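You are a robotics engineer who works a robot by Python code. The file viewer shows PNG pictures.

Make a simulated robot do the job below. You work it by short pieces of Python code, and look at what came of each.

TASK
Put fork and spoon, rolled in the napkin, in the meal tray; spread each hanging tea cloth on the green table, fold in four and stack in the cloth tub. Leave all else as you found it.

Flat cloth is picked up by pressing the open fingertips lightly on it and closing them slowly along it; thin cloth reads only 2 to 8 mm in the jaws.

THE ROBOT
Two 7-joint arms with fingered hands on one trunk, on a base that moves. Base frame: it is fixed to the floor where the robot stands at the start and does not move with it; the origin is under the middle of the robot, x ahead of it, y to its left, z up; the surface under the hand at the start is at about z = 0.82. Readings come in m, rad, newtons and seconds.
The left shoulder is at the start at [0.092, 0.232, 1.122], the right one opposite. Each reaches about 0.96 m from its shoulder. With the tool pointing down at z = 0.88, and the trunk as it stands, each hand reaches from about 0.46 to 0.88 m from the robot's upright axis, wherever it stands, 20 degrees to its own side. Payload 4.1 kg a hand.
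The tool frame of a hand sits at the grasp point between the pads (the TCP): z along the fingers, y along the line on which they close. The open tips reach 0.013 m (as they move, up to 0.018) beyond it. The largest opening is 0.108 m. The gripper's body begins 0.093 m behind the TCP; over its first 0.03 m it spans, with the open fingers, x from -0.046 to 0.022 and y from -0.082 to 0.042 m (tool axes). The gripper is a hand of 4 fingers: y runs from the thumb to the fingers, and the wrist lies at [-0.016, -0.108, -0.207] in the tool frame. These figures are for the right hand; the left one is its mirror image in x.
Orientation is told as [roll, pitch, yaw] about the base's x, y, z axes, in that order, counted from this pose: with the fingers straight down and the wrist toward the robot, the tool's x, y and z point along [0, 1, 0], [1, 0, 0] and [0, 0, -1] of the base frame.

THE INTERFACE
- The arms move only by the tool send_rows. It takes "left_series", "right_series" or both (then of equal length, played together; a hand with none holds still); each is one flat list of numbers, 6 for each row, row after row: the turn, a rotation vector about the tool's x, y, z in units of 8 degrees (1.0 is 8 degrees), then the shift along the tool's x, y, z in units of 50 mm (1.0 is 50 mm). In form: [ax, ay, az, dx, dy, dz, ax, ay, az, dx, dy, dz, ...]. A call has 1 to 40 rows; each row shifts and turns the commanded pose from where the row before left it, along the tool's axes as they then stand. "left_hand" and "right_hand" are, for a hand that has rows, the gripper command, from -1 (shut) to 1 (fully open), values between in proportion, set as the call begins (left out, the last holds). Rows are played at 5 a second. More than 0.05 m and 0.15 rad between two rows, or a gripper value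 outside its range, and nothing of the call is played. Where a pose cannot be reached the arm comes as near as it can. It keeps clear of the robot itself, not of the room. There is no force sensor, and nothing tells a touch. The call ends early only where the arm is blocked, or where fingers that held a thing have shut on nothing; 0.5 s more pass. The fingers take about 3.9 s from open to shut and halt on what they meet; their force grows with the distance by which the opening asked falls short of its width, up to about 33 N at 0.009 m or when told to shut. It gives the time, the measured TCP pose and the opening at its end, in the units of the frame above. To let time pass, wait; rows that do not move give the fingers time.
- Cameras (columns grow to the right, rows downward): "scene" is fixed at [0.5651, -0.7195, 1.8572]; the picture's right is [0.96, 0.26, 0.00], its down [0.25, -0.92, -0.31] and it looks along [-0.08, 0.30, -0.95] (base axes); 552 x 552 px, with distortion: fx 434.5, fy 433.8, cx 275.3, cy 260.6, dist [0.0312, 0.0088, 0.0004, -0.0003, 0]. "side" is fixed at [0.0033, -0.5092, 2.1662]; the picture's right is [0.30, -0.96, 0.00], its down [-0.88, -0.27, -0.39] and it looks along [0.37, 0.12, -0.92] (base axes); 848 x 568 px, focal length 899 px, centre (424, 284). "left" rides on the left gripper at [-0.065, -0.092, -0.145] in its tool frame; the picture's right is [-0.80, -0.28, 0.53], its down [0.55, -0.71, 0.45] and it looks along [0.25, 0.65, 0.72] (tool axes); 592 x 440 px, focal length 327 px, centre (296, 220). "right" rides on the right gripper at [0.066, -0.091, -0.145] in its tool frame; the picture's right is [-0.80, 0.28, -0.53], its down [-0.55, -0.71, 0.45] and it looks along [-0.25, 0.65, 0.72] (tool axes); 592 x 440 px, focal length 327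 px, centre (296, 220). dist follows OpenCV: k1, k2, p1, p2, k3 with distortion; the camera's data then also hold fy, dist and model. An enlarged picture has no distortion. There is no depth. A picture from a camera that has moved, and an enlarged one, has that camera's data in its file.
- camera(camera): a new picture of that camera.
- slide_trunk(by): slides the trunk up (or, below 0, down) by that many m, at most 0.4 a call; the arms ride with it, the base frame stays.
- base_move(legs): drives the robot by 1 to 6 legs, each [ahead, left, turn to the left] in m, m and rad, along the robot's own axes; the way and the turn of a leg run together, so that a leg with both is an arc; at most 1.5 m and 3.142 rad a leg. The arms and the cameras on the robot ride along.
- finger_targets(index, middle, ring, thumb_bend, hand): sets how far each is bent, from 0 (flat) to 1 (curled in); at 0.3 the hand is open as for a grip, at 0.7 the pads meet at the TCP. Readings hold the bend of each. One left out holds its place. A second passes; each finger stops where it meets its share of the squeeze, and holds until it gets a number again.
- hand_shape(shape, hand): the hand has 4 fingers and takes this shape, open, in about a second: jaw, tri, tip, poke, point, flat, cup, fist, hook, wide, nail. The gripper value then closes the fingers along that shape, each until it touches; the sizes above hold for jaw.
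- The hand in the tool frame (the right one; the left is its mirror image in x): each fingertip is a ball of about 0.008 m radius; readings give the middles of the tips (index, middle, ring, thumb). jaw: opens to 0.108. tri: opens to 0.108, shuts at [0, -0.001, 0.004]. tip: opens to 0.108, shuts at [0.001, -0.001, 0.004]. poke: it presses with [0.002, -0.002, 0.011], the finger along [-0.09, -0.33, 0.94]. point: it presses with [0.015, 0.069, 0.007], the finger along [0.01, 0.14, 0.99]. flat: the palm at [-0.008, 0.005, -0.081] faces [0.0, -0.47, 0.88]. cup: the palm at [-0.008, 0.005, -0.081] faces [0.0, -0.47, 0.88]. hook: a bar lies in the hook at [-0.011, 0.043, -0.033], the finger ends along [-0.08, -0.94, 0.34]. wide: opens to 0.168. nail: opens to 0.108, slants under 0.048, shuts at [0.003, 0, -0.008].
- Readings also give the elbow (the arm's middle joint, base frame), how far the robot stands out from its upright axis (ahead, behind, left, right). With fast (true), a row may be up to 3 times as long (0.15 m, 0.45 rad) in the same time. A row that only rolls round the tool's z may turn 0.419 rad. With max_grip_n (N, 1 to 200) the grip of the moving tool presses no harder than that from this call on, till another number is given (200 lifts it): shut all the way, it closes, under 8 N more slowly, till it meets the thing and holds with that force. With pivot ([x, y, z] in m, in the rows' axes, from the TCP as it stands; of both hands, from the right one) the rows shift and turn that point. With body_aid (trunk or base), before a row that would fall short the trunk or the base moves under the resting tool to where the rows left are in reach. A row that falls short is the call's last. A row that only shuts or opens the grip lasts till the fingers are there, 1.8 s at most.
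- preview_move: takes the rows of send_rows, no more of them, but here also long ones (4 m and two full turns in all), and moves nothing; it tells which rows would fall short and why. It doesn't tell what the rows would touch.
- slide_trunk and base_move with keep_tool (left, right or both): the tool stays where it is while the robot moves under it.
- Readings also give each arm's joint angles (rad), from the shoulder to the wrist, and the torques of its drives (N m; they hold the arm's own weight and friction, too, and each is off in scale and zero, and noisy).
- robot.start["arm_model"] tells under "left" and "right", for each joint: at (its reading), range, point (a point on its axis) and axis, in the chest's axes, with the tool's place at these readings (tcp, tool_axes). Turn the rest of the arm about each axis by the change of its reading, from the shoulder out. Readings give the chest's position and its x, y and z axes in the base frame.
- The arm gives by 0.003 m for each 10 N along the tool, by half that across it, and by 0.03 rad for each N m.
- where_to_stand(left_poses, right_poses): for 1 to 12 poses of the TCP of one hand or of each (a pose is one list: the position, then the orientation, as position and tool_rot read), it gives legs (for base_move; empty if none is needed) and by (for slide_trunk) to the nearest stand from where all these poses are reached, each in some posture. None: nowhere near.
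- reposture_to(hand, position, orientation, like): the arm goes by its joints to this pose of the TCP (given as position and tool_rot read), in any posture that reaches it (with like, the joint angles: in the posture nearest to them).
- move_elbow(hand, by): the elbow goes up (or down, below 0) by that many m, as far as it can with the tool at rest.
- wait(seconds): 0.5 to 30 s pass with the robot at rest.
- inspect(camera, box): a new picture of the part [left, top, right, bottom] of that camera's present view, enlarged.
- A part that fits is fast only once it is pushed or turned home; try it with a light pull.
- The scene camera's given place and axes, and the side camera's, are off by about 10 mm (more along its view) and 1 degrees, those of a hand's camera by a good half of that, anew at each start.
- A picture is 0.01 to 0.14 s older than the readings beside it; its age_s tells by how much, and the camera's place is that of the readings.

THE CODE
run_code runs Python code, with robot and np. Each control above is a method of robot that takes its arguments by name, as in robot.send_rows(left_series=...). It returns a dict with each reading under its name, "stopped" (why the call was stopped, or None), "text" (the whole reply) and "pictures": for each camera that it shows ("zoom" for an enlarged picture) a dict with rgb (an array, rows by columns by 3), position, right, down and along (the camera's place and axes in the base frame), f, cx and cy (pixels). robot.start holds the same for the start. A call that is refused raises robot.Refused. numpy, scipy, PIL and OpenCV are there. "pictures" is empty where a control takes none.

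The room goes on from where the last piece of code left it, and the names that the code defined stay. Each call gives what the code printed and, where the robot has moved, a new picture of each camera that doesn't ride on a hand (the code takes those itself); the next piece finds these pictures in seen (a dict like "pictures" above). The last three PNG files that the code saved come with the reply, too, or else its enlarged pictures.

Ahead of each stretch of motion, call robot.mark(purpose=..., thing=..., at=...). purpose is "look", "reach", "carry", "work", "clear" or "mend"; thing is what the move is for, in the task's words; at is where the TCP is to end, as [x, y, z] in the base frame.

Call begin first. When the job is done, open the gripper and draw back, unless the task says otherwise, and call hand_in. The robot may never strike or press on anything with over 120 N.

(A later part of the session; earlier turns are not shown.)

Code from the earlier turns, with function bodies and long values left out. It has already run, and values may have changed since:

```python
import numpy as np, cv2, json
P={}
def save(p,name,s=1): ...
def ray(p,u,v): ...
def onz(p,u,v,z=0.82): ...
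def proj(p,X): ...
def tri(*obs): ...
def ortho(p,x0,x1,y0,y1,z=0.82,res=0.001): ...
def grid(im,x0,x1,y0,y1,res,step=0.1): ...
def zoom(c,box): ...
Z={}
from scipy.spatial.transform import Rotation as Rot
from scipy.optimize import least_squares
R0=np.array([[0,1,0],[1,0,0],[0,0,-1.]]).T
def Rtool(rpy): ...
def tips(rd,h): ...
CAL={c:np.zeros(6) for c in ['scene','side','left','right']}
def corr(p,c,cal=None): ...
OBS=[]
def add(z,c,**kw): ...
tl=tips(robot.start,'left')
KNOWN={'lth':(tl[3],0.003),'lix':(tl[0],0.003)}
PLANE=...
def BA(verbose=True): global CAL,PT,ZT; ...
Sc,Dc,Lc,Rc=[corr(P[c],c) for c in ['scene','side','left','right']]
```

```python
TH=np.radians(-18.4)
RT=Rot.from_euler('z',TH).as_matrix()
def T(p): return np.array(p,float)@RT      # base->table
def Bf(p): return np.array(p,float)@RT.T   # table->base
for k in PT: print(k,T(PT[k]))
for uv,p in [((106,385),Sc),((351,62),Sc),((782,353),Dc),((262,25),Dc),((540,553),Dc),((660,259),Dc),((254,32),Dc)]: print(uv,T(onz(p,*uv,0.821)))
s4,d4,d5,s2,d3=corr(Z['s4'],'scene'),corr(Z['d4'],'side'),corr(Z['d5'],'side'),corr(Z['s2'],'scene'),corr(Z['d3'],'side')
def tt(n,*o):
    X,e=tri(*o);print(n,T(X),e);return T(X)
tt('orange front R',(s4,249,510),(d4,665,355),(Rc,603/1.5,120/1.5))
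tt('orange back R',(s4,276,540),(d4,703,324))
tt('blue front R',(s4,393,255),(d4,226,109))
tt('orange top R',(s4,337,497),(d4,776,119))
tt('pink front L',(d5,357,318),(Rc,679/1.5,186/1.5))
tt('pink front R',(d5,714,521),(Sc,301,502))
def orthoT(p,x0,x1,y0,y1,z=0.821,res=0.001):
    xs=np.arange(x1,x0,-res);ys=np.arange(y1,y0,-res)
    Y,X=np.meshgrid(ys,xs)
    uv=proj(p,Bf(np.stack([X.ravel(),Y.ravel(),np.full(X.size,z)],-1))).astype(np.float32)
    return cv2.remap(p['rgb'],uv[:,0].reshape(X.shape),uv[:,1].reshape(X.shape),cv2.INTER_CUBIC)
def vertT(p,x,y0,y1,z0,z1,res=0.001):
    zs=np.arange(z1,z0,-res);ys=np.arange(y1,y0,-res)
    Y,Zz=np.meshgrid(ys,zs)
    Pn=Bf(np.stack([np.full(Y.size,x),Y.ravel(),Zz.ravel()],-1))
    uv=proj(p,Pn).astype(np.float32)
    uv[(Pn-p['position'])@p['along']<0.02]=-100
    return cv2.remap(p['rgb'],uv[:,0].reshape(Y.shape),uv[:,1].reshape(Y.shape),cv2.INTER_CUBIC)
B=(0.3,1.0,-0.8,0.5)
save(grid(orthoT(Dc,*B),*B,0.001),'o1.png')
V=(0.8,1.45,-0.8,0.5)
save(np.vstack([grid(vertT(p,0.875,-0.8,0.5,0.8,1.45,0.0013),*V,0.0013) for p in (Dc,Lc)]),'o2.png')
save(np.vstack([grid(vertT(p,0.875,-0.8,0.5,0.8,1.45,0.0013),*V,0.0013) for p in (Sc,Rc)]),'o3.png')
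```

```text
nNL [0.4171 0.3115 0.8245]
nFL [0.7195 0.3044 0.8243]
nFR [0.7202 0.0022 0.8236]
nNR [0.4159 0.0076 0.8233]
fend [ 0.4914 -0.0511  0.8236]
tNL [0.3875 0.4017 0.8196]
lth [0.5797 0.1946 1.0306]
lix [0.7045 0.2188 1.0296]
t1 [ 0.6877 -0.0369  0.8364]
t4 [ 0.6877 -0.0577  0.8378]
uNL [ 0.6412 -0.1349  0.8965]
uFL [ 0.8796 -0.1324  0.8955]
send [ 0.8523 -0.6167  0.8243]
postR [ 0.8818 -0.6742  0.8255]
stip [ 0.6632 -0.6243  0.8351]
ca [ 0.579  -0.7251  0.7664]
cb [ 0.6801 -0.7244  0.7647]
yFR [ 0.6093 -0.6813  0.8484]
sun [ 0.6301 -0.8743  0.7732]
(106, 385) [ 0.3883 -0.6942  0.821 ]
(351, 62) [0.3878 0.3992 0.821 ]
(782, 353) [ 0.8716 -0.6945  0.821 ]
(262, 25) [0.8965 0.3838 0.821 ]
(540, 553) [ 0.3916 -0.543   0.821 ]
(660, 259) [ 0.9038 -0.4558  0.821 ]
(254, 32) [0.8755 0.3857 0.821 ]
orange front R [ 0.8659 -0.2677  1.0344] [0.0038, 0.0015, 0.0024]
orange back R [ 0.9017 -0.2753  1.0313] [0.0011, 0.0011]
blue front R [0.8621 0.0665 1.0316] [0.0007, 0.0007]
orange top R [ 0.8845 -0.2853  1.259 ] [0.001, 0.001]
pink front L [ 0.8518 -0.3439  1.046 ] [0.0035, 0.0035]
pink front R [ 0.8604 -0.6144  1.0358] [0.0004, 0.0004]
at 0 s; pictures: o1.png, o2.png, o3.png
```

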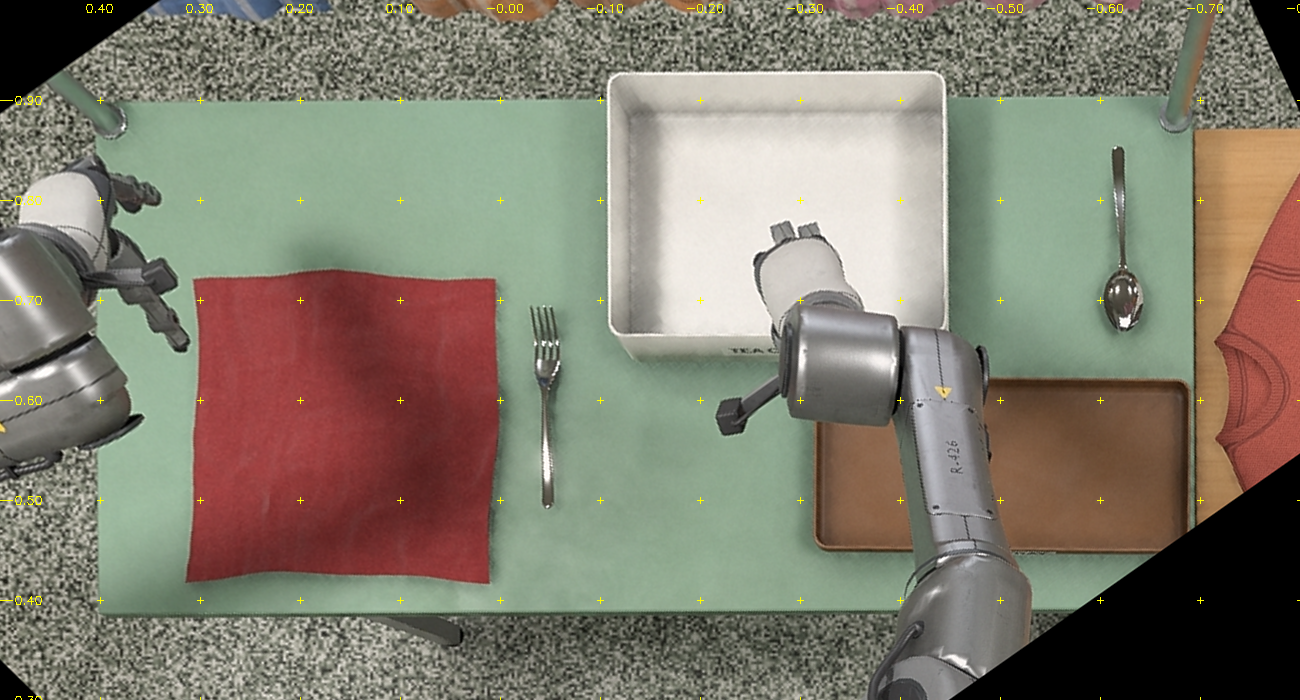

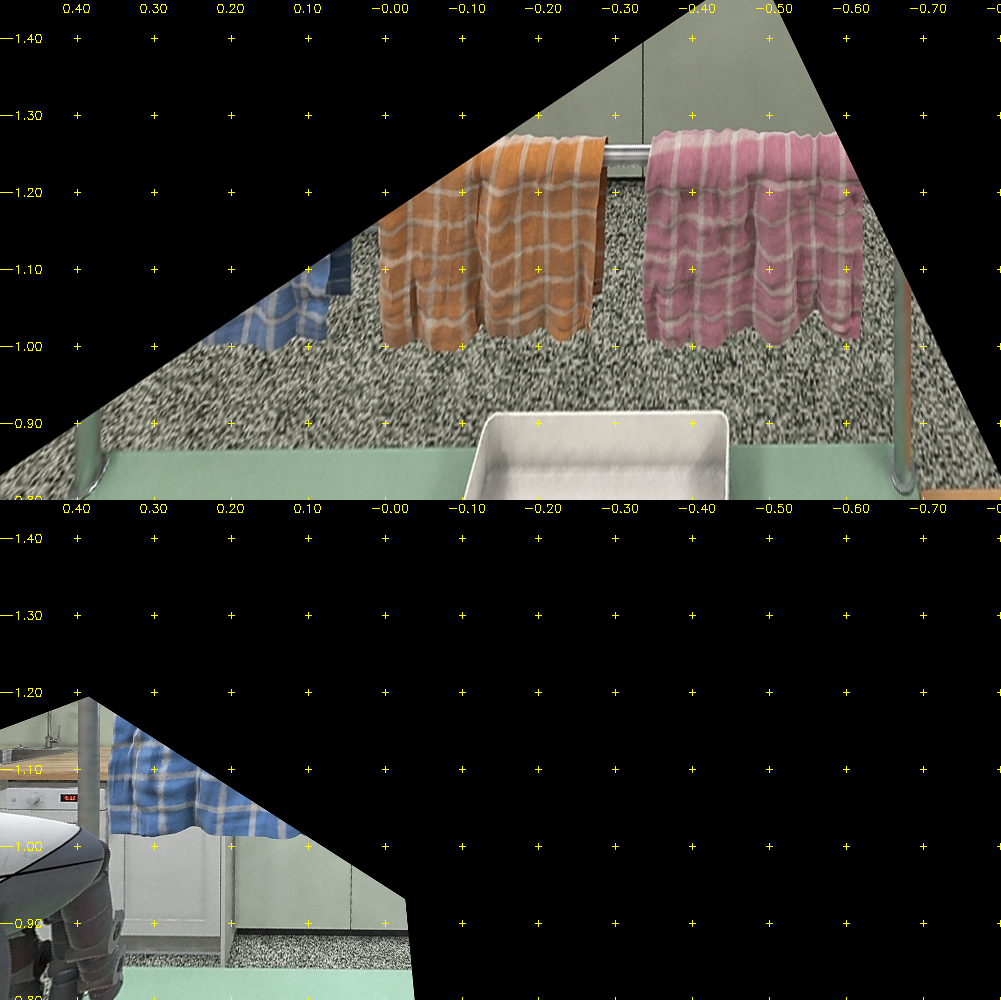

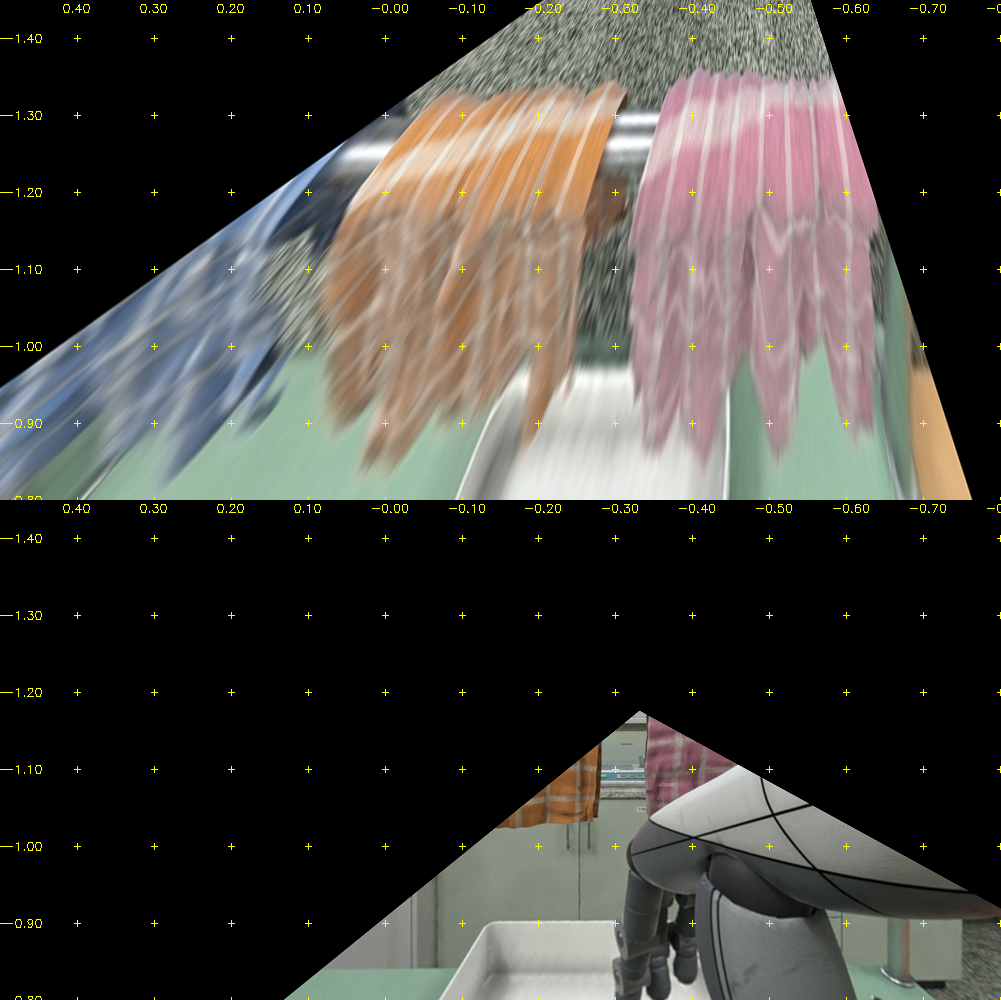

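```python
Z['s5']=zoom('scene',(110,100,290,280))
Z['d6']=zoom('side',(280,205,430,325))
Z['d7']=zoom('side',(640,325,790,440))
AM=robot.start['arm_model']
def fk(h,q):
    m=AM[h];Rm=np.eye(3);t=np.zeros(3);pts=[];axs=[]
    for i in range(7):
        p=np.array(m['point'][i]);a=np.array(m['axis'][i]);a=a/np.linalg.norm(a)
        pts.append(Rm@p+t);axs.append(Rm@a)
        Ri=Rot.from_rotvec(a*(q[i]-m['at'][i])).as_matrix()
        t=t+Rm@(p-Ri@p);Rm=Rm@Ri
    return Rm@np.array(m['tcp'])+t,Rm@np.array(m['tool_axes']).T,np.array(pts),np.array(axs)
print(fk('left',AM['left']['at'])[:2])
r=robot.preview_move(right_series=[0,0,0,0,0,-1, 0,0,1,0,1,0])
print(r)
```

```text
(array([ 0.668 , -0.0014, -0.0609]), array([[-0.0012,  1.    ,  0.0055],
       [ 1.    ,  0.0012, -0.0021],
       [-0.0021,  0.0055, -1.    ]]))
{'stopped': None, 'text': 'every row is in reach\nright fingertips at the last pose, as now bent (base frame): [[0.563, -0.499, 1.065], [0.562, -0.518, 1.065], [0.559, -0.535, 1.069], [0.44, -0.497, 1.067]]', 'every row is in reach': '', 'right fingertips at the last pose, as now bent (base frame)': [[0.563, -0.499, 1.065], [0.562, -0.518, 1.065], [0.559, -0.535, 1.069], [0.44, -0.497, 1.067]], 'pictures': {}}
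at 0 s; pictures: scene, side, 018_zoom.png, 019_zoom.png, 020_zoom.png
```

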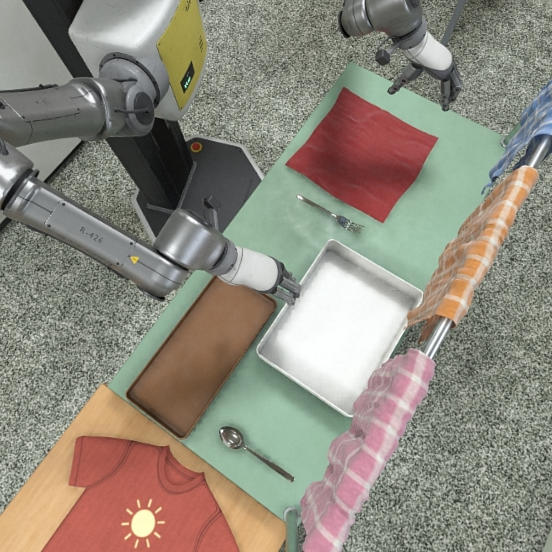

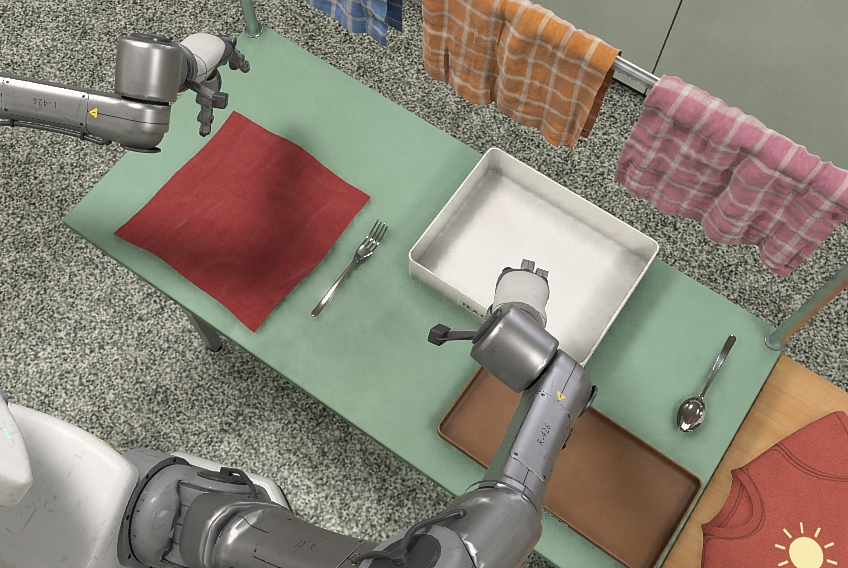

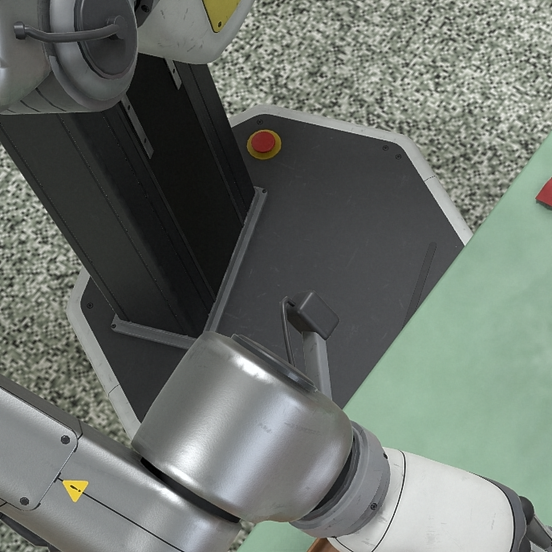

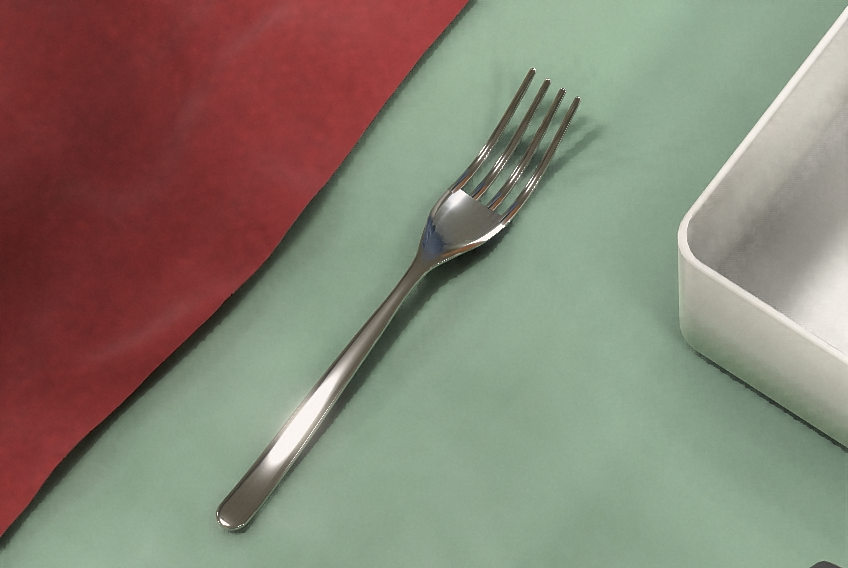

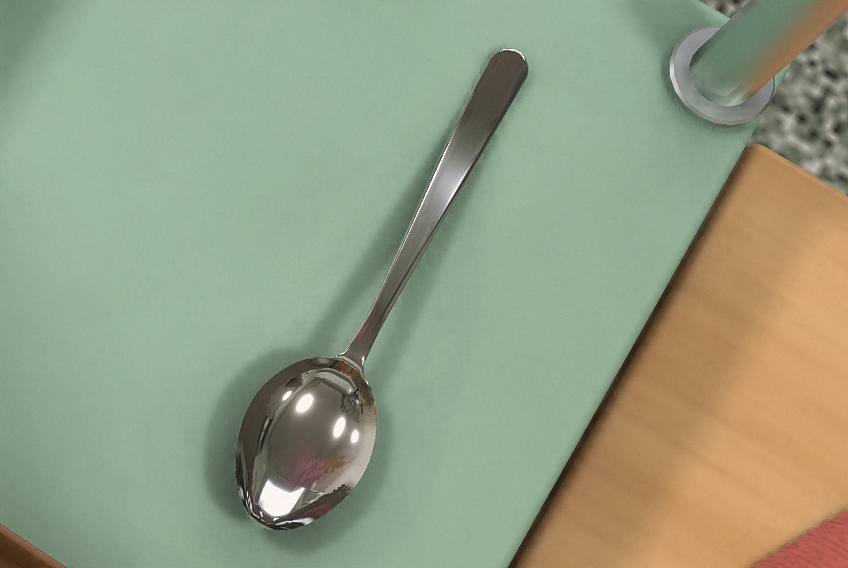

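```python
Z['s6']=zoom('scene',(285,170,377,262))
Z['s7']=zoom('scene',(210,405,302,497))
d6,d7=corr(Z['d6'],'side'),corr(Z['d7'],'side')
def ik(h,p,Rt,q0,it=150,qref=None):
    q=np.array(q0,float);lim=np.array(AM[h]['range'])
    lo,hi=lim[:,0]+0.04,lim[:,1]-0.04
    for k in range(it):
        t,Rm,pts,axs=fk(h,q)
        e=np.concatenate([p-t,0.25*Rot.from_matrix(Rt@Rm.T).as_rotvec()])
        if np.linalg.norm(e)<3e-4: break
        J=np.vstack([np.cross(axs,t-pts).T,0.25*axs.T])
        free=np.ones(7,bool)
        for _ in range(3):
            Jf=J*free
            dq=Jf.T@np.linalg.solve(Jf@Jf.T+2e-4*np.eye(6),e)
            bad=((q<=lo+1e-6)&(dq<0))|((q>=hi-1e-6)&(dq>0))
            if not bad.any():break
            free&=~bad
        m=np.abs(dq).max()
        if m>0.2:dq*=0.2/m
        q=np.clip(q+dq,lo,hi)
    return q,np.linalg.norm(e)
def RTt(yaw=0,pitch=0,roll=0):
    # tool orientation in TABLE frame; degrees; pitch>0: fingers point along +tool y (away from wrist side)
    return Rot.from_euler('z',yaw,degrees=True).as_matrix()@Rot.from_euler('x',roll,degrees=True).as_matrix()@Rot.from_euler('y',-pitch,degrees=True).as_matrix()@R0
def chestT(stand,zc=1.0989):
    Rc_=Rot.from_euler('z',stand[2],degrees=True).as_matrix()
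    return np.array([stand[0],stand[1],zc]),Rc_
def reach(h,stand,seq,zc=1.0989,q0=None,show=True):
    c,Rc_=chestT(stand,zc);q=np.array(q0 if q0 is not None else AM[h]['at']);out=[]
    for p,Rt in seq:
        q,e=ik(h,Rc_.T@(np.array(p)-c),Rc_.T@Rt,q)
        el=Rc_@fk(h,q)[2][3]+c
        if show: print(h,np.array(p),'err %.3f'%e,q.round(2),'elbow',el.round(2))
        out.append(e)
    return q,out
for st in [(0,0,18.4),(0,0,0),(0.05,-0.1,0),(0.05,-0.2,0)]:
    print(st)
    for yw in (90,-90):
        reach('right',st,[((0.6,-0.6,1.0),RTt(yw/2)),((0.75,-0.62,0.83),RTt(yw))])
    reach('left',st,[((0.6,0.1,1.0),RTt(-45)),((0.59,-0.048,0.83),RTt(-90))])
```

```text
(0, 0, 18.4)
right [ 0.6 -0.6  1. ] err 0.000 [ 0.86  2.07 -1.53  1.14 -0.21  1.17  1.59] elbow [ 0.23 -0.54  1.25]
right [ 0.75 -0.62  0.83] err 0.088 [ 0.93  1.26 -2.53  0.12  0.53  1.78  0.68] elbow [ 0.42 -0.46  1.05]
right [ 0.6 -0.6  1. ] err 0.023 [-0.19  2.53 -1.03  1.72  0.03  0.18  2.96] elbow [ 0.26 -0.42  1.39]
right [ 0.75 -0.62  0.83] err 0.061 [-1.11  2.53  0.01  1.46  1.75 -0.65  2.21] elbow [ 0.41 -0.39  1.27]
left [0.6 0.1 1. ] err 0.000 [ 1.57  0.66 -1.2   1.85  1.42 -1.05  0.48] elbow [0.33 0.46 1.16]
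left [ 0.59  -0.048  0.83 ] err 0.000 [ 1.44  0.2  -1.25  1.41  1.72 -1.   -0.52] elbow [0.38 0.32 1.06]
(0, 0, 0)
right [ 0.6 -0.6  1. ] err 0.000 [ 0.83  1.43 -0.53  0.88 -1.15  1.49  2.01] elbow [ 0.23 -0.59  1.11]
right [ 0.75 -0.62  0.83] err 0.105 [ 1.23  0.92 -2.53  0.11  0.34  1.68  0.79] elbow [ 0.38 -0.47  1.05]
right [ 0.6 -0.6  1. ] err 0.058 [-0.57  2.53 -0.34  1.59  0.01  0.18  2.96] elbow [ 0.2  -0.48  1.36]
right [ 0.75 -0.62  0.83] err 0.141 [-1.11  2.53  0.46  1.6   1.38 -0.77  2.32] elbow [ 0.28 -0.49  1.28]
left [0.6 0.1 1. ] err 0.000 [ 1.44  1.11 -1.16  2.15  1.36 -1.06  0.66] elbow [0.37 0.49 1.17]
left [ 0.59  -0.048  0.83 ] err 0.000 [ 1.33  0.66 -1.29  1.79  1.6  -0.88 -0.26] elbow [0.45 0.36 1.07]
(0.05, -0.1, 0)
right [ 0.6 -0.6  1. ] err 0.000 [ 0.54  1.6  -0.4   1.41 -1.05  1.25  2.3 ] elbow [ 0.21 -0.71  1.13]
right [ 0.75 -0.62  0.83] err 0.023 [ 1.31  0.92 -2.53  0.27  0.29  1.64  0.89] elbow [ 0.44 -0.56  1.07]
right [ 0.6 -0.6  1. ] err 0.082 [-0.31  2.53 -0.47  2.01  0.01 -0.1   2.96] elbow [ 0.2  -0.58  1.39]
right [ 0.75 -0.62  0.83] err 0.107 [-1.11  2.53  0.58  1.76  1.37 -0.94  2.44] elbow [ 0.33 -0.59  1.28]
left [0.6 0.1 1. ] err 0.000 [ 1.35  1.42 -1.11  2.31  1.5  -0.97  0.51] elbow [0.33 0.46 1.19]
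left [ 0.59  -0.048  0.83 ] err 0.000 [ 1.23  0.94 -1.27  2.07  1.6  -0.86 -0.27] elbow [0.45 0.36 1.08]
(0.05, -0.2, 0)
right [ 0.6 -0.6  1. ] err 0.000 [-0.67  2.24  0.31  1.68 -0.33  0.69  2.03] elbow [ 0.22 -0.74  1.3 ]
right [ 0.75 -0.62  0.83] err 0.127 [-1.11  2.53  0.34  1.5   0.27  0.75  0.8 ] elbow [ 0.33 -0.69  1.28]
right [ 0.6 -0.6  1. ] err 0.106 [-0.33  2.53 -0.31  2.3   0.17 -0.46  2.96] elbow [ 0.21 -0.67  1.39]
right [ 0.75 -0.62  0.83] err 0.124 [-1.11  2.53  0.71  1.9   1.36 -1.03  2.56] elbow [ 0.33 -0.69  1.28]
left [0.6 0.1 1. ] err 0.000 [ 1.29  1.62 -1.09  2.23  1.73 -0.9   0.16] elbow [0.26 0.39 1.2 ]
left [ 0.59  -0.048  0.83 ] err 0.000 [ 1.15  1.15 -1.21  2.08  1.78 -0.88 -0.53] elbow [0.39 0.32 1.09]
at 0 s; pictures: 023_zoom.png, 024_zoom.png
```

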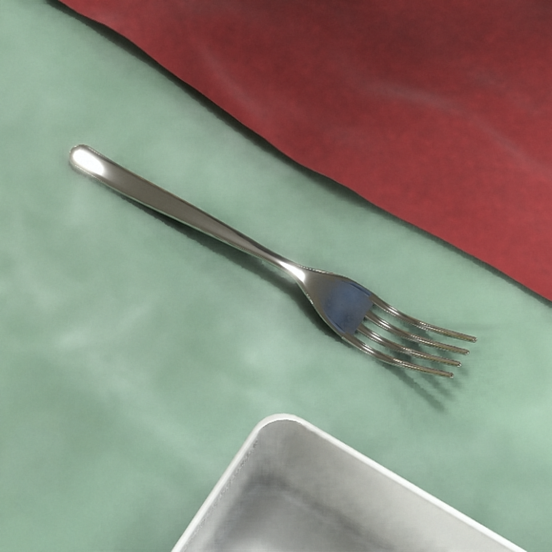

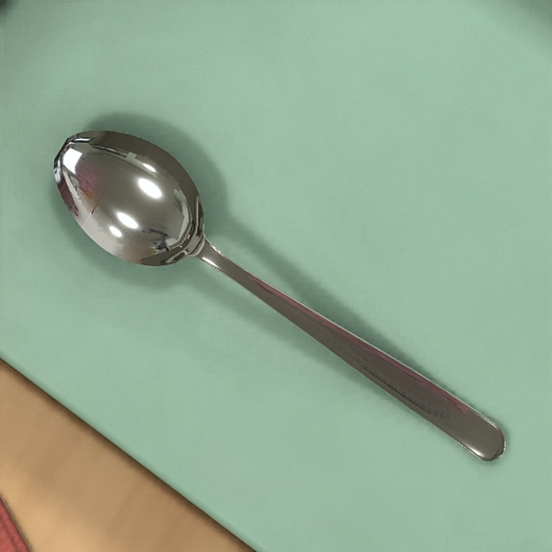

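```python
s6,s7=corr(Z['s6'],'scene'),corr(Z['s7'],'scene')
tt('fork end',(s6,70,155),(d6,226,528))
tt('fork neck',(s6,297,272),(d6,417,270))
tt('fork tine root',(s6,366,314),(d6,481,202))
tt('fork t1',(s6,476,339),(d6,533,69))
tt('spoon end',(s7,502,450),(d7,514,49))
tt('spoon neck',(s7,204,249),(d7,351,361))
tt('spoon tip',(s7,61,148),(d7,268,529))
# handle centre lines: intersect rays with vertical plane
for nm,pa,pb,la,lb in [('fork',s6,d6,[(85,163),(150,197),(200,222),(250,247),(297,272)],[(235,513),(300,432),(340,378),(380,322),(417,270)]),
                       ('spoon',s7,d7,[(488,441),(420,395),(350,348),(280,302),(215,257)],[(508,66),(460,162),(420,235),(385,300),(356,351)])]:
    for uv in la:
        best=None
        for i in range(len(lb)-1):
            for s in np.linspace(-0.1,1.1,121):
                w=np.array(lb[i])*(1-s)+np.array(lb[i+1])*s
                X,e=tri((pa,*uv),(pb,*w))
                if best is None or e[0]<best[1]:best=(X,e[0])
        print(nm,T(best[0]),best[1])
for st in [(0.08,-0.25,0),(0.08,-0.32,0),(0.1,-0.3,0),(0.05,-0.35,10),(0.05,-0.4,18.4)]:
    print(st)
    seq=[((0.59+0.16*s,-0.33-0.29*s,1.017-0.05*s),RTt(18.4+71.6*s)) for s in np.linspace(0,1,6)]+[((0.75,-0.62,0.83),RTt(90))]
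    q,e=reach('right',st,seq,show=False);print(q.round(2),np.round(e,3))
    reach('left',st,[((0.6,0.0,1.0),RTt(-45)),((0.59,-0.048,0.83),RTt(-90))])
```

```text
fork end [ 0.4917 -0.0509  0.8235] [0.0005, 0.0005]
fork neck [ 0.6046 -0.0472  0.8282] [0.0001, 0.0001]
fork tine root [ 0.639  -0.0485  0.8273] [0.0011, 0.0011]
fork t1 [ 0.6851 -0.0388  0.8426] [0.0, 0.0]
spoon end [ 0.8517 -0.617   0.826 ] [0.0005, 0.0005]
spoon neck [ 0.7264 -0.6221  0.8324] [0.0, 0.0]
spoon tip [ 0.6637 -0.6249  0.8344] [0.0014, 0.0014]
fork [ 0.4968 -0.0465  0.8134] 0.0002
fork [ 0.532  -0.0496  0.8238] 0.0
fork [ 0.5577 -0.0506  0.8299] 0.0
fork [ 0.5823 -0.0497  0.8319] 0.0
fork [ 0.6047 -0.0475  0.8291] 0.0
spoon [ 0.8472 -0.6192  0.8133] 0.0
spoon [ 0.816  -0.6152  0.8597] 0.0
spoon [ 0.7866 -0.6121  0.897 ] 0.0
spoon [ 0.7591 -0.6229  0.8175] 0.0
spoon [ 0.7328 -0.6157  0.8874] 0.0
(0.08, -0.25, 0)
[-1.11  2.53  0.39  1.58  0.23  0.71  0.87] [0.099 0.038 0.    0.    0.022 0.061 0.107]
left [0.6 0.  1. ] err 0.000 [ 1.3   1.59 -1.08  2.37  1.6  -0.91  0.39] elbow [0.3  0.34 1.2 ]
left [ 0.59  -0.048  0.83 ] err 0.000 [ 1.1   1.3  -1.19  2.16  1.85 -0.86 -0.62] elbow [0.38 0.31 1.11]
(0.08, -0.32, 0)
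[-1.11  2.53  0.48  1.68  0.2   0.6   0.93] [0.136 0.077 0.022 0.019 0.037 0.067 0.115]
left [0.6 0.  1. ] err 0.000 [ 1.26  1.73 -1.08  2.29  1.79 -0.87  0.11] elbow [0.25 0.28 1.21]
left [ 0.59  -0.048  0.83 ] err 0.000 [ 1.06  1.42 -1.17  2.09  2.02 -0.91 -0.86] elbow [0.34 0.26 1.13]
(0.1, -0.3, 0)
[-1.11  2.53  0.44  1.66  0.2   0.65  0.92] [0.123 0.064 0.002 0.    0.017 0.051 0.098]
left [0.6 0.  1. ] err 0.000 [ 1.27  1.74 -1.08  2.38  1.74 -0.85  0.2 ] elbow [0.26 0.3  1.22]
left [ 0.59  -0.048  0.83 ] err 0.000 [ 1.07  1.42 -1.19  2.19  1.96 -0.86 -0.77] elbow [0.36 0.28 1.13]
(0.05, -0.35, 10)
[-1.11  2.53  0.34  1.6   0.32  0.68  0.91] [0.125 0.064 0.    0.    0.    0.028 0.077]
left [0.6 0.  1. ] err 0.000 [ 1.34  1.4  -1.08  2.04  1.79 -0.98 -0.01] elbow [0.23 0.25 1.18]
left [ 0.59  -0.048  0.83 ] err 0.000 [ 1.13  1.11 -1.1   1.81  2.01 -1.12 -0.96] elbow [0.3  0.22 1.08]
(0.05, -0.4, 18.4)
[-1.11  2.53  0.22  1.58  0.43  0.72  0.9 ] [0.127 0.068 0.003 0.    0.    0.    0.037]
left [0.6 0.  1. ] err 0.000 [ 1.38  1.21 -1.07  1.84  1.85 -1.06 -0.19] elbow [0.21 0.2  1.17]
left [ 0.59  -0.048  0.83 ] err 0.000 [ 1.18  0.92 -1.08  1.59  2.01 -1.27 -1.09] elbow [0.28 0.16 1.07]
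at 0 s; pictures: none, as the robot has not moved
```

```python
def ik(h,p,Rt,q0,it=120,ns=0.15):
    q=np.array(q0,float);lim=np.array(AM[h]['range'])
    lo,hi=lim[:,0]+0.04,lim[:,1]-0.04;mid=(lo+hi)/2;hw=(hi-lo)/2
    for k in range(it):
        t,Rm,pts,axs=fk(h,q)
        e=np.concatenate([p-t,0.25*Rot.from_matrix(Rt@Rm.T).as_rotvec()])
        if np.linalg.norm(e)<3e-4 and k>15: break
        J=np.vstack([np.cross(axs,t-pts).T,0.25*axs.T])
        free=np.ones(7,bool)
        g=-((q-mid)/hw)**3*(ns if k<15 else 0)
        for _ in range(3):
            Jf=J*free
            Ji=Jf.T@np.linalg.inv(Jf@Jf.T+1e-4*np.eye(6))
            dq=Ji@e+(np.eye(7)-Ji@Jf)@(g*free)
            bad=((q<=lo+1e-6)&(dq<0))|((q>=hi-1e-6)&(dq>0))
            if not bad.any():break
            free&=~bad
        m=np.abs(dq).max()
        if m>0.2:dq*=0.2/m
        q=np.clip(q+dq,lo,hi)
    return q,np.linalg.norm(e)
print(fk('right',AM['left']['at'])[:2])
QN=np.array([1.2,1.2,-1.2,1.9,1.2,-0.6,1.3])
for st in [(0,0,18.4),(0.05,-0.1,0),(0.05,-0.2,0),(0.08,-0.3,0),(0.05,-0.3,18.4)]:
    print(st)
    for yw in (90,-90): reach('right',st,[((0.6,-0.6,0.95),RTt(yw/3)),((0.7,-0.6,0.95),RTt(yw*2/3)),((0.75,-0.62,0.83),RTt(yw))][0:],q0=QN)
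def pose6(pT,RTf):
    Rb=RT@RTf
    return list(Bf(pT))+list(Rot.from_matrix(Rb@R0.T).as_euler('xyz'))
for yw in (90,-90):
    print(robot.where_to_stand(left_poses=[pose6((0.59,-0.048,0.83),RTt(-90))],right_poses=[pose6((0.75,-0.62,0.83),RTt(yw))])['text'])
```

```text
(array([ 0.668 ,  0.0047, -0.0607]), array([[ 0.0012,  1.    ,  0.0056],
       [ 1.    , -0.0012, -0.0011],
       [-0.001 ,  0.0056, -1.    ]]))
(0, 0, 18.4)
right [ 0.6  -0.6   0.95] err 0.000 [ 1.22  2.13 -1.58  1.51  2.46 -0.86 -0.85] elbow [ 0.21 -0.55  1.25]
right [ 0.7  -0.6   0.95] err 0.000 [ 1.01  1.58 -1.01  0.62  2.33 -1.56 -1.41] elbow [ 0.38 -0.5   1.16]
right [ 0.75 -0.62  0.83] err 0.079 [ 1.01  1.22 -0.37  0.22  1.5  -1.89 -2.04] elbow [ 0.46 -0.43  1.1 ]
right [ 0.6  -0.6   0.95] err 0.000 [ 0.8   2.24 -1.39  1.97  1.22 -0.59  1.24] elbow [ 0.18 -0.53  1.29]
right [ 0.7  -0.6   0.95] err 0.000 [ 0.77  1.88 -1.08  1.66  1.18 -1.19  1.6 ] elbow [ 0.29 -0.54  1.21]
right [ 0.75 -0.62  0.83] err 0.000 [ 0.78  1.45 -1.07  1.18  1.06 -1.45  1.91] elbow [ 0.4  -0.49  1.09]
(0.05, -0.1, 0)
right [ 0.6  -0.6   0.95] err 0.000 [ 1.05  1.84 -1.13  1.96  1.93 -0.76 -0.2 ] elbow [ 0.18 -0.7   1.22]
right [ 0.7  -0.6   0.95] err 0.000 [ 1.06  1.39 -0.84  1.32  2.08 -1.32 -0.9 ] elbow [ 0.32 -0.67  1.13]
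right [ 0.75 -0.62  0.83] err 0.016 [ 1.28  0.79 -0.55  0.19  1.55 -1.79 -1.9 ] elbow [ 0.48 -0.51  1.09]
right [ 0.6  -0.6   0.95] err 0.000 [ 1.03  1.8  -1.17  2.22  1.02 -1.13  1.45] elbow [ 0.19 -0.7   1.2 ]
right [ 0.7  -0.6   0.95] err 0.000 [ 1.2   1.41 -1.19  1.85  1.02 -1.59  1.78] elbow [ 0.32 -0.67  1.15]
right [ 0.75 -0.62  0.83] err 0.000 [ 1.14  1.08 -1.28  1.39  0.99 -1.69  2.14] elbow [ 0.41 -0.6   1.08]
(0.05, -0.2, 0)
right [ 0.6  -0.6   0.95] err 0.000 [ 1.12  1.77 -1.16  2.19  1.61 -0.74  0.23] elbow [ 0.2  -0.8   1.21]
right [ 0.7  -0.6   0.95] err 0.000 [ 1.11  1.39 -0.91  1.6   2.01 -1.15 -0.64] elbow [ 0.32 -0.77  1.14]
right [ 0.75 -0.62  0.83] err 0.000 [ 1.09  0.96 -0.78  0.91  1.92 -1.59 -1.44] elbow [ 0.43 -0.68  1.05]
right [ 0.6  -0.6   0.95] err 0.000 [ 1.15  1.63 -1.2   2.37  0.98 -1.37  1.66] elbow [ 0.25 -0.79  1.18]
right [ 0.7  -0.6   0.95] err 0.000 [ 1.34  1.29 -1.31  1.96  1.07 -1.71  2.  ] elbow [ 0.37 -0.74  1.16]
right [ 0.75 -0.62  0.83] err 0.000 [ 1.26  1.   -1.41  1.52  1.1  -1.77  2.35] elbow [ 0.44 -0.67  1.1 ]
(0.08, -0.3, 0)
right [ 0.6  -0.6   0.95] err 0.000 [ 1.15  1.69 -1.16  2.42  1.29 -0.82  0.67] elbow [ 0.26 -0.9   1.2 ]
right [ 0.7  -0.6   0.95] err 0.000 [ 1.17  1.39 -1.    1.9   1.88 -1.   -0.33] elbow [ 0.36 -0.86  1.15]
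right [ 0.75 -0.62  0.83] err 0.000 [ 1.03  1.04 -0.86  1.37  1.96 -1.36 -1.13] elbow [ 0.43 -0.8   1.05]
right [ 0.6  -0.6   0.95] err 0.009 [ 0.83  1.18 -0.64  2.47  0.94 -1.97  1.7 ] elbow [ 0.37 -0.85  1.04]
right [ 0.7  -0.6   0.95] err 0.000 [ 1.45  1.16 -1.38  2.11  1.17 -1.84  2.25] elbow [ 0.44 -0.8   1.17]
right [ 0.75 -0.62  0.83] err 0.000 [ 1.39  0.93 -1.54  1.69  1.25 -1.82  2.62] elbow [ 0.49 -0.74  1.12]
(0.05, -0.3, 18.4)
right [ 0.6  -0.6   0.95] err 0.000 [ 0.68  2.24 -1.03  2.47  1.35 -0.41  0.65] elbow [ 0.25 -0.82  1.31]
right [ 0.7  -0.6   0.95] err 0.000 [ 0.78  1.86 -0.83  1.95  2.13 -0.83 -0.5 ] elbow [ 0.35 -0.84  1.22]
right [ 0.75 -0.62  0.83] err 0.000 [ 0.65  1.44 -0.65  1.47  2.13 -1.26 -1.2 ] elbow [ 0.43 -0.8   1.09]
right [ 0.6  -0.6   0.95] err 0.014 [-1.11  1.9   0.99  2.47  1.07 -1.41  1.89] elbow [ 0.32 -0.84  1.23]
right [ 0.7  -0.6   0.95] err 0.000 [-0.77  2.38  0.51  2.14  1.4  -1.3   2.34] elbow [ 0.41 -0.72  1.32]
right [ 0.75 -0.62  0.83] err 0.040 [-1.11  2.53  0.58  1.87  1.57 -1.18  2.7 ] elbow [ 0.47 -0.68  1.28]
legs: [[0.075, -0.225, 0.0]]
by: 0.0
legs: [[0.075, -0.075, 0.0]]
by: 0.0
at 0 s; pictures: scene, side
```

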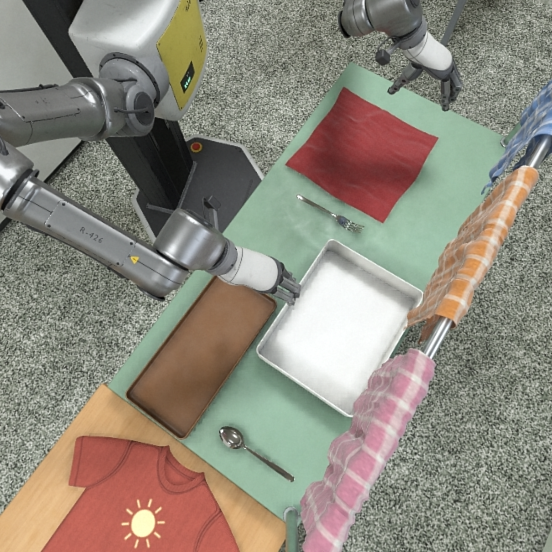

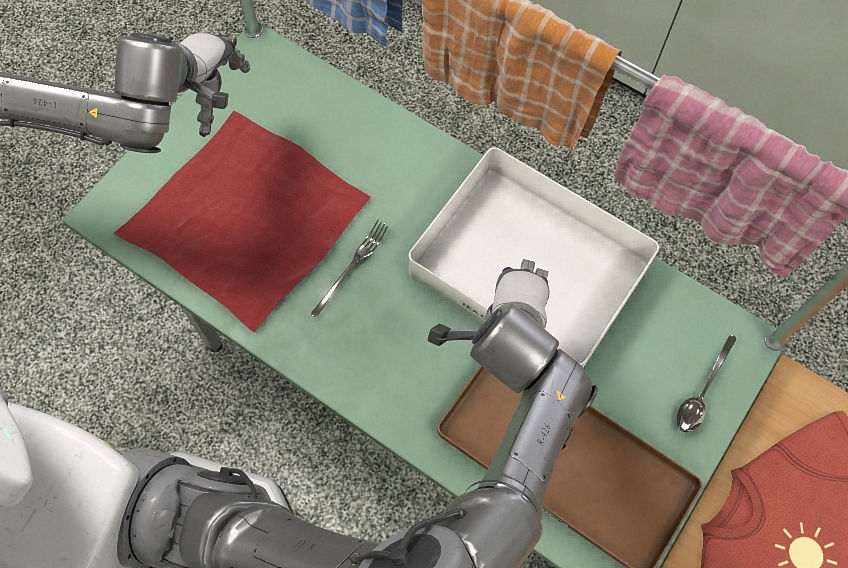

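```python
for uv in [(0,228),(82,142),(441,45),(462,5)]: print(uv,T(onz(Sc,*uv,0.0)))
print(T(onz(Dc,217,347,0.0)))
for uv in [(243,147),(263,172),(190,137),(133,200),(150,236)]: print('base',uv,onz(Sc,*uv,0.25))
from scipy.spatial.transform import Slerp
ST={'rd':robot.start}
CMD={}
def meas(h,rd=None):
    rd=rd or ST['rd']
    return T(rd[h+'_position']),RT.T@Rtool(rd[h+'_tool_rot'])
def sync(*hs):
    for h in hs or ('left','right'): CMD[h]=meas(h)
sync()
def ang(Rm):
    y,p_,r_=Rot.from_matrix(Rm@R0.T).as_euler('ZXY',degrees=True)[[0,2,1]]
    return np.array([y,-p_,r_]).round(1)
def tipsT(h): return T(tips(ST['rd'],h))
def show(rd=None,j=True):
    rd=rd or ST['rd']
    print('t',rd['time'],'stopped',rd['stopped'])
    for h in ('left','right'):
        p,Rm=meas(h,rd)
        print(h,p,ang(Rm),'w',rd[h+'_grip_width'],'dev',((p-CMD[h][0])*1000).round(1),'q',np.round(rd[h+'_joint angles'],2) if j else '')
def upd(r):
    d=dict(ST['rd']);d.update(r);ST['rd']=d;return r
def dense(start,wps,v=0.2,w=0.6):
    # wps: list of (p,R[,v]) ; returns function samples with nominal time
    ps=[start[0]];Rs=[start[1]];ts=[0.]
    for wp in wps:
        p=np.array(wp[0],float);Rm=wp[1] if len(wp)>1 and wp[1] is not None else Rs[-1]
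        vv=wp[2] if len(wp)>2 else v
        dt=max(np.linalg.norm(p-ps[-1])/vv,Rot.from_matrix(Rs[-1].T@Rm).magnitude()/w,1e-3)
        ps.append(p);Rs.append(Rm);ts.append(ts[-1]+dt)
    return np.array(ts),np.array(ps),Rs
def plan(L=None,R=None,v=0.2,w=0.6,smooth=True,hold=0):
    D_={h:dense(CMD[h],x,v,w) for h,x in (('left',L),('right',R)) if x}
    if len(D_)==2 and len(L)==len(R):
        dt=np.maximum(np.diff(D_['left'][0]),np.diff(D_['right'][0]));ts=np.concatenate([[0],np.cumsum(dt)])
        D_={h:(ts,)+d[1:] for h,d in D_.items()}
    Tm=max(d[0][-1] for d in D_.values());n=max(1,int(np.ceil(Tm/0.2-1e-6)))
    out={}
    for h,(ts,ps,Rs) in D_.items():
        tq=np.linspace(0,ts[-1],n+1)
        pp=np.stack([np.interp(tq,ts,ps[:,i]) for i in range(3)],1)
        if smooth and n>3:
            pp[1:-1]=0.2*pp[:-2]+0.6*pp[1:-1]+0.2*pp[2:]
        RR=Slerp(ts,Rot.from_matrix(np.array(Rs)))(np.clip(tq,0,ts[-1])).as_matrix()
        out[h]=list(zip(pp,RR))+[(pp[-1],RR[-1])]*hold
    return out
def rows(seq):
    o=[]
    for (p0,Ra),(p1,Rb) in zip(seq[:-1],seq[1:]):
        o+=list(Rot.from_matrix(Ra.T@Rb).as_rotvec()/np.radians(8))+list(Ra.T@(p1-p0)/0.05)
    return [float(x) for x in o]
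def gv(wd): return float(np.clip(wd/0.054-1,-1,1))
def prev(L=None,R=None,**k):
    pl=plan(L,R,**k);n=len(next(iter(pl.values())))
    idx=np.unique(np.linspace(0,n-1,min(n,41)).round().astype(int))
    r=robot.preview_move(**{h+'_series':rows([s[i] for i in idx]) for h,s in pl.items()});print(n-1,'rows:',r['text'][:700]);return r
def go(L=None,R=None,gl=None,gr=None,f=None,quiet=False,**k):
    pl=plan(L,R,**k);n=len(next(iter(pl.values())))-1
    i=0
    while i<n:
        j=min(n,i+40);a={h+'_series':rows(s[i:j+1]) for h,s in pl.items()}
        if i==0:
            if gl is not None:a['left_hand']=gv(gl)
            if gr is not None:a['right_hand']=gv(gr)
            if f is not None:a['max_grip_n']=f
        r=upd(robot.send_rows(**a))
        for h,s in pl.items(): CMD[h]=s[j]
        if r['stopped']:
            print('STOPPED',r['stopped']);print(r['text'][:600]);show();sync(*pl);return False
        i=j
    if not quiet: show()
    return True
def mark(purpose,thing,pT): robot.mark(purpose=purpose,thing=thing,at=[round(float(x),3) for x in Bf(pT)])
def standT():
    x,y,hd=ST['rd']['robot x, y, heading'];p=T([x,y,0]);return np.array([p[0],p[1],np.degrees(hd-TH)])
def base_to(x,y,hd=0,**k):
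    s=standT();dth=np.radians(hd-s[2]);d=Rot.from_euler('z',-s[2],degrees=True).apply([x-s[0],y-s[1],0])[:2]
    if abs(dth)>1e-4:
        V=np.array([[np.sin(dth),-(1-np.cos(dth))],[1-np.cos(dth),np.sin(dth)]])/dth;d=np.linalg.solve(V,d)
    r=upd(robot.base_move(legs=[[float(d[0]),float(d[1]),float(dth)]],**k));sync();print('stand',standT(),r['stopped']);return r
def snap(c):
    return corr(robot.camera(camera=c)['pictures'][c],c)
def zs(c,box): return corr(zoom(c,box),c)
print(standT(),ang(CMD['left'][1]),ang(RTt(30,20,10)))
# simulate the right arm's joint move to the pre-grasp over the spoon
st=(0.05,-0.22,0);c,Rc_=chestT(st)
q1,_=reach('right',st,[((0.6,-0.6,0.95),RTt(30)),((0.72,-0.62,0.97),RTt(85))],q0=QN)
for s in np.linspace(0,1,8):
    t,Rm,pts,_=fk('right',np.array(AM['right']['at'])*(1-s)+q1*s);print((t+c).round(3),ang(Rm),(pts[3]+c).round(2),(pts[5]+c).round(2))
```

```text
(0, 228) [-0.7807 -0.5839  0.    ]
(82, 142) [-0.7762 -0.0265  0.    ]
(441, 45) [0.4336 1.4572 0.    ]
(462, 5) [0.4029 1.7527 0.    ]
[0.4859 0.3637 0.    ]
base (243, 147) [0.1087 0.247  0.25  ]
base (263, 172) [0.2245 0.1527 0.25  ]
base (190, 137) [-0.1271  0.2366  0.25  ]
base (133, 200) [-0.2561 -0.1085  0.25  ]
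base (150, 236) [-0.1321 -0.24    0.25  ]
[ 0.      0.0015 18.5719] [18.5 -0.1  0.1] [30. 20. 10.]
right [ 0.6  -0.6   0.95] err 0.000 [ 1.13  1.75 -1.16  2.22  1.54 -0.75  0.32] elbow [ 0.21 -0.82  1.2 ]
right [ 0.72 -0.62  0.97] err 0.000 [ 1.23  1.2  -0.89  1.24  2.12 -1.54 -1.12] elbow [ 0.39 -0.74  1.14]
[ 0.496 -0.717  1.022] [-0.   0.4 -0.1] [ 0.09 -0.72  1.38] [ 0.39 -0.73  1.23]
[ 0.602 -0.766  1.102] [ 2.  24.5 -5.3] [ 0.09 -0.77  1.33] [ 0.42 -0.78  1.25]
[ 0.661 -0.854  1.154] [ -8.4  38.  -12.2] [ 0.11 -0.8   1.28] [ 0.45 -0.82  1.25]
[ 0.685 -0.932  1.139] [-18.3  36.3 -17.5] [ 0.15 -0.82  1.23] [ 0.49 -0.85  1.24]
[ 0.698 -0.949  1.07 ] [-13.7  20.2 -22. ] [ 0.2  -0.83  1.18] [ 0.54 -0.87  1.22]
[ 0.713 -0.887  0.995] [  9.6  -1.1 -19.1] [ 0.26 -0.81  1.15] [ 0.6  -0.85  1.2 ]
[ 0.723 -0.766  0.957] [ 43.7 -10.4  -6.7] [ 0.33 -0.79  1.14] [ 0.67 -0.81  1.18]
[ 0.72 -0.62  0.97] [85. -0. -0.] [ 0.39 -0.74  1.14] [ 0.73 -0.73  1.18]
at 0 s; pictures: none, as the robot has not moved
```

```python
mark('reach','spoon',(0.745,-0.621,0.83))
base_to(0.05,-0.22,0)
show()
p6=pose6((0.735,-0.62,0.95),RTt(88))
q1,_=reach('right',standT(),[((0.6,-0.6,0.95),RTt(30)),((0.735,-0.62,0.95),RTt(88))],q0=QN)
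try:
    r=upd(robot.reposture_to(hand='right',position=[float(x) for x in p6[:3]],orientation=[float(x) for x in p6[3:]],like=[float(x) for x in q1]))
    sync('right');show();print(r['text'])
except robot.Refused as e: print('refused',e)
```

```text
stand [ 0.05   -0.2271 -0.0492] None
t 2.5 stopped None
left [ 0.725  -0.2294  1.0332] [ 0.  -0.1  0.1] w 0.1075 dev [0. 0. 0.] q [ 1.66  0.7  -1.26  1.85  1.13 -1.52  1.51]
right [ 0.5022 -0.7245  1.0176] [-0.1 -0.1  0.1] w 0.108 dev [0. 0. 0.] q [ 0.29  2.45 -0.81  2.04 -0.53  0.35  2.71]
right [ 0.6  -0.6   0.95] err 0.000 [ 1.13  1.74 -1.16  2.24  1.52 -0.76  0.35] elbow [ 0.21 -0.83  1.2 ]
right [ 0.735 -0.62   0.95 ] err 0.000 [ 1.24  1.12 -0.9   1.15  2.1  -1.57 -1.2 ] elbow [ 0.41 -0.73  1.13]
t 6.9 stopped None
left [ 0.7249 -0.2302  1.0332] [ 0.  -0.1  0.1] w 0.1075 dev [-0.  -0.9  0. ] q [ 1.66  0.7  -1.27  1.85  1.13 -1.53  1.51]
right [ 0.7361 -0.6205  0.9487] [88.   0.1  0.1] w 0.108 dev [0. 0. 0.] q [ 1.22  1.14 -0.86  1.2   2.08 -1.57 -1.18]
time: 6.9
left_position: [0.6152, -0.4473, 1.0332]
left_tool_rot: [0.002, 0.002, -0.321]
left_grip_width: 0.1075
left_shape: jaw
left_bend: [0.3, 0.3, 0.3, 0.3]
left_fingertips: [[-0.0093, 0.061, 0.0043], [0.0102, 0.0605, 0.0038], [0.0279, 0.0616, 0.0007], [0.0067, -0.0617, 0.0018]]
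left_joint angles: [1.658, 0.7, -1.267, 1.852, 1.126, -1.527, 1.511]
left_joint torques: [24.54, 7.83, 10.13, 0.08, -1.52, -0.34, 0.14]
left_elbow: [0.514, -0.054, 1.198]
right_position: [0.5026, -0.8211, 0.9487]
right_tool_rot: [0.002, -0.002, 1.215]
right_grip_width: 0.108
right_shape: jaw
right_bend: [0.3, 0.3, 0.3, 0.3]
right_fingertips: [[0.0092, 0.06, 0.0045], [-0.0094, 0.062, 0.0045], [-0.0278, 0.062, -0.0005], [-0.0072, -0.0608, 0.0023]]
right_joint angles: [1.216, 1.141, -0.855, 1.196, 2.082, -1.573, -1.175]
right_joint torques: [25.03, 10.71, 11.02, 1.15, 0.17, 0.3, 0.02]
right_elbow: [0.148, -0.829, 1.121]
trunk travel left (down, up): [-0.606, 0.334]
robot x, y, heading: [-0.0242, -0.2313, -0.322]
stands out: [0.76, 0.29, 0.39, 0.59]
chest position: [-0.0187, -0.2316, 1.0993]
chest axes: [[0.9482, -0.3175, -0.0049], [0.3175, 0.9482, 0.0015], [0.0041, -0.003, 1.0]]
at 7 s; pictures: scene, side
```

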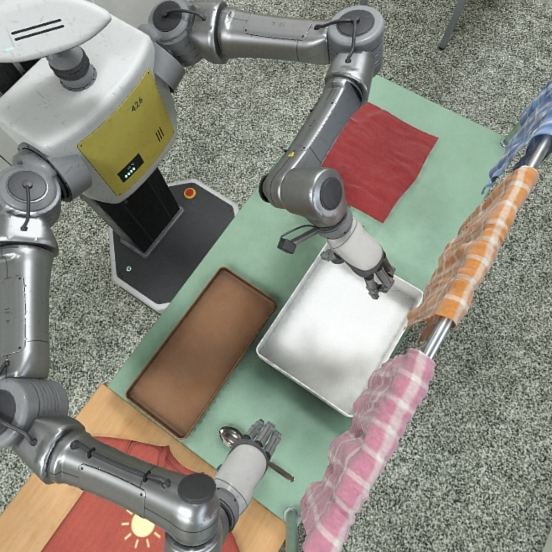

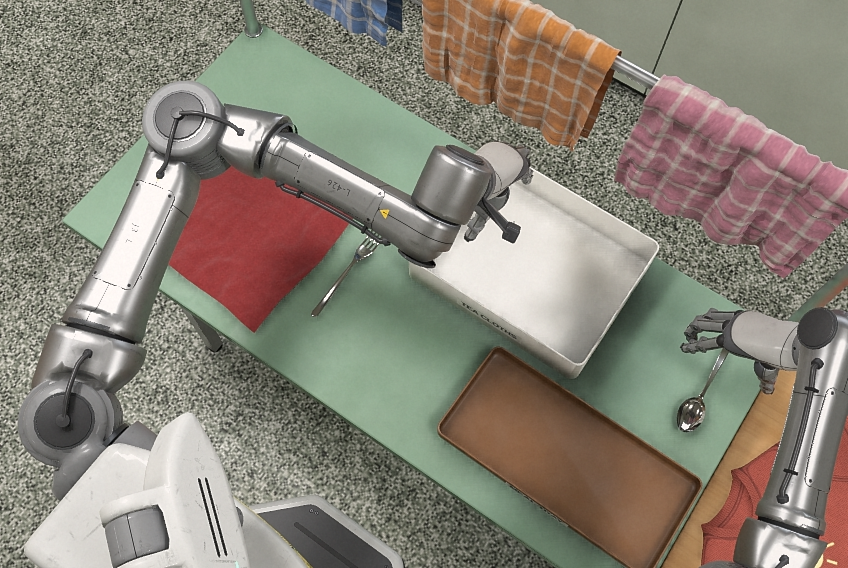

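```python
Z['r3']=zoom('right',(0,0,592,440))
upd(robot.hand_shape(shape='nail',hand='right'));upd(robot.hand_shape(shape='nail',hand='left'))
mark('reach','fork',(0.585,-0.048,0.825))
Lw=[((0.62,-0.10,0.99),RTt(-55)),((0.585,-0.048,0.875),RTt(-89))]
Rw=[((0.742,-0.621,0.91),RTt(91)),((0.745,-0.621,0.875),RTt(92))]
prev(Lw,Rw)
go(Lw,Rw,gl=0.028,gr=0.028)
for h in('left','right'):print(ST['rd'][h+'_fingertips'])
Z['l2']=zoom('left',(0,0,592,440));Z['r4']=zoom('right',(0,0,592,440))
```

```text
13 rows: every row is in reach
left fingertips at the last pose, as now bent (base frame): [[0.521, -0.288, 0.873], [0.55, -0.229, 0.921], [0.567, -0.23, 0.933], [0.564, -0.174, 0.874]]
right fingertips at the last pose, as now bent (base frame): [[0.525, -0.767, 0.873], [0.518, -0.83, 0.928], [0.533, -0.839, 0.937], [0.499, -0.884, 0.875]]
t 12.7 stopped None
left [ 0.5846 -0.0477  0.8764] [-89.1   0.    0.1] w 0.0278 dev [-0.4  0.3  1.4] q [ 1.14  1.25 -1.08  2.15  1.86 -0.96 -0.52]
right [ 0.7436 -0.6207  0.8761] [91.7 -0.2  0.2] w 0.0274 dev [-1.4  0.3  1.1] q [ 1.15  1.06 -0.87  1.1   2.04 -1.55 -1.32]
[[-0.0012, 0.0204, -0.0078], [0.0098, -0.0043, -0.0506], [0.0271, -0.0085, -0.0596], [-0.0002, -0.0227, -0.0094]]
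[[0.001, 0.0216, -0.0086], [-0.0105, -0.0036, -0.051], [-0.0265, -0.0087, -0.0604], [-0.0002, -0.0217, -0.0092]]
at 13 s; pictures: scene, side, 031_zoom.png, 036_zoom.png, 037_zoom.png
```

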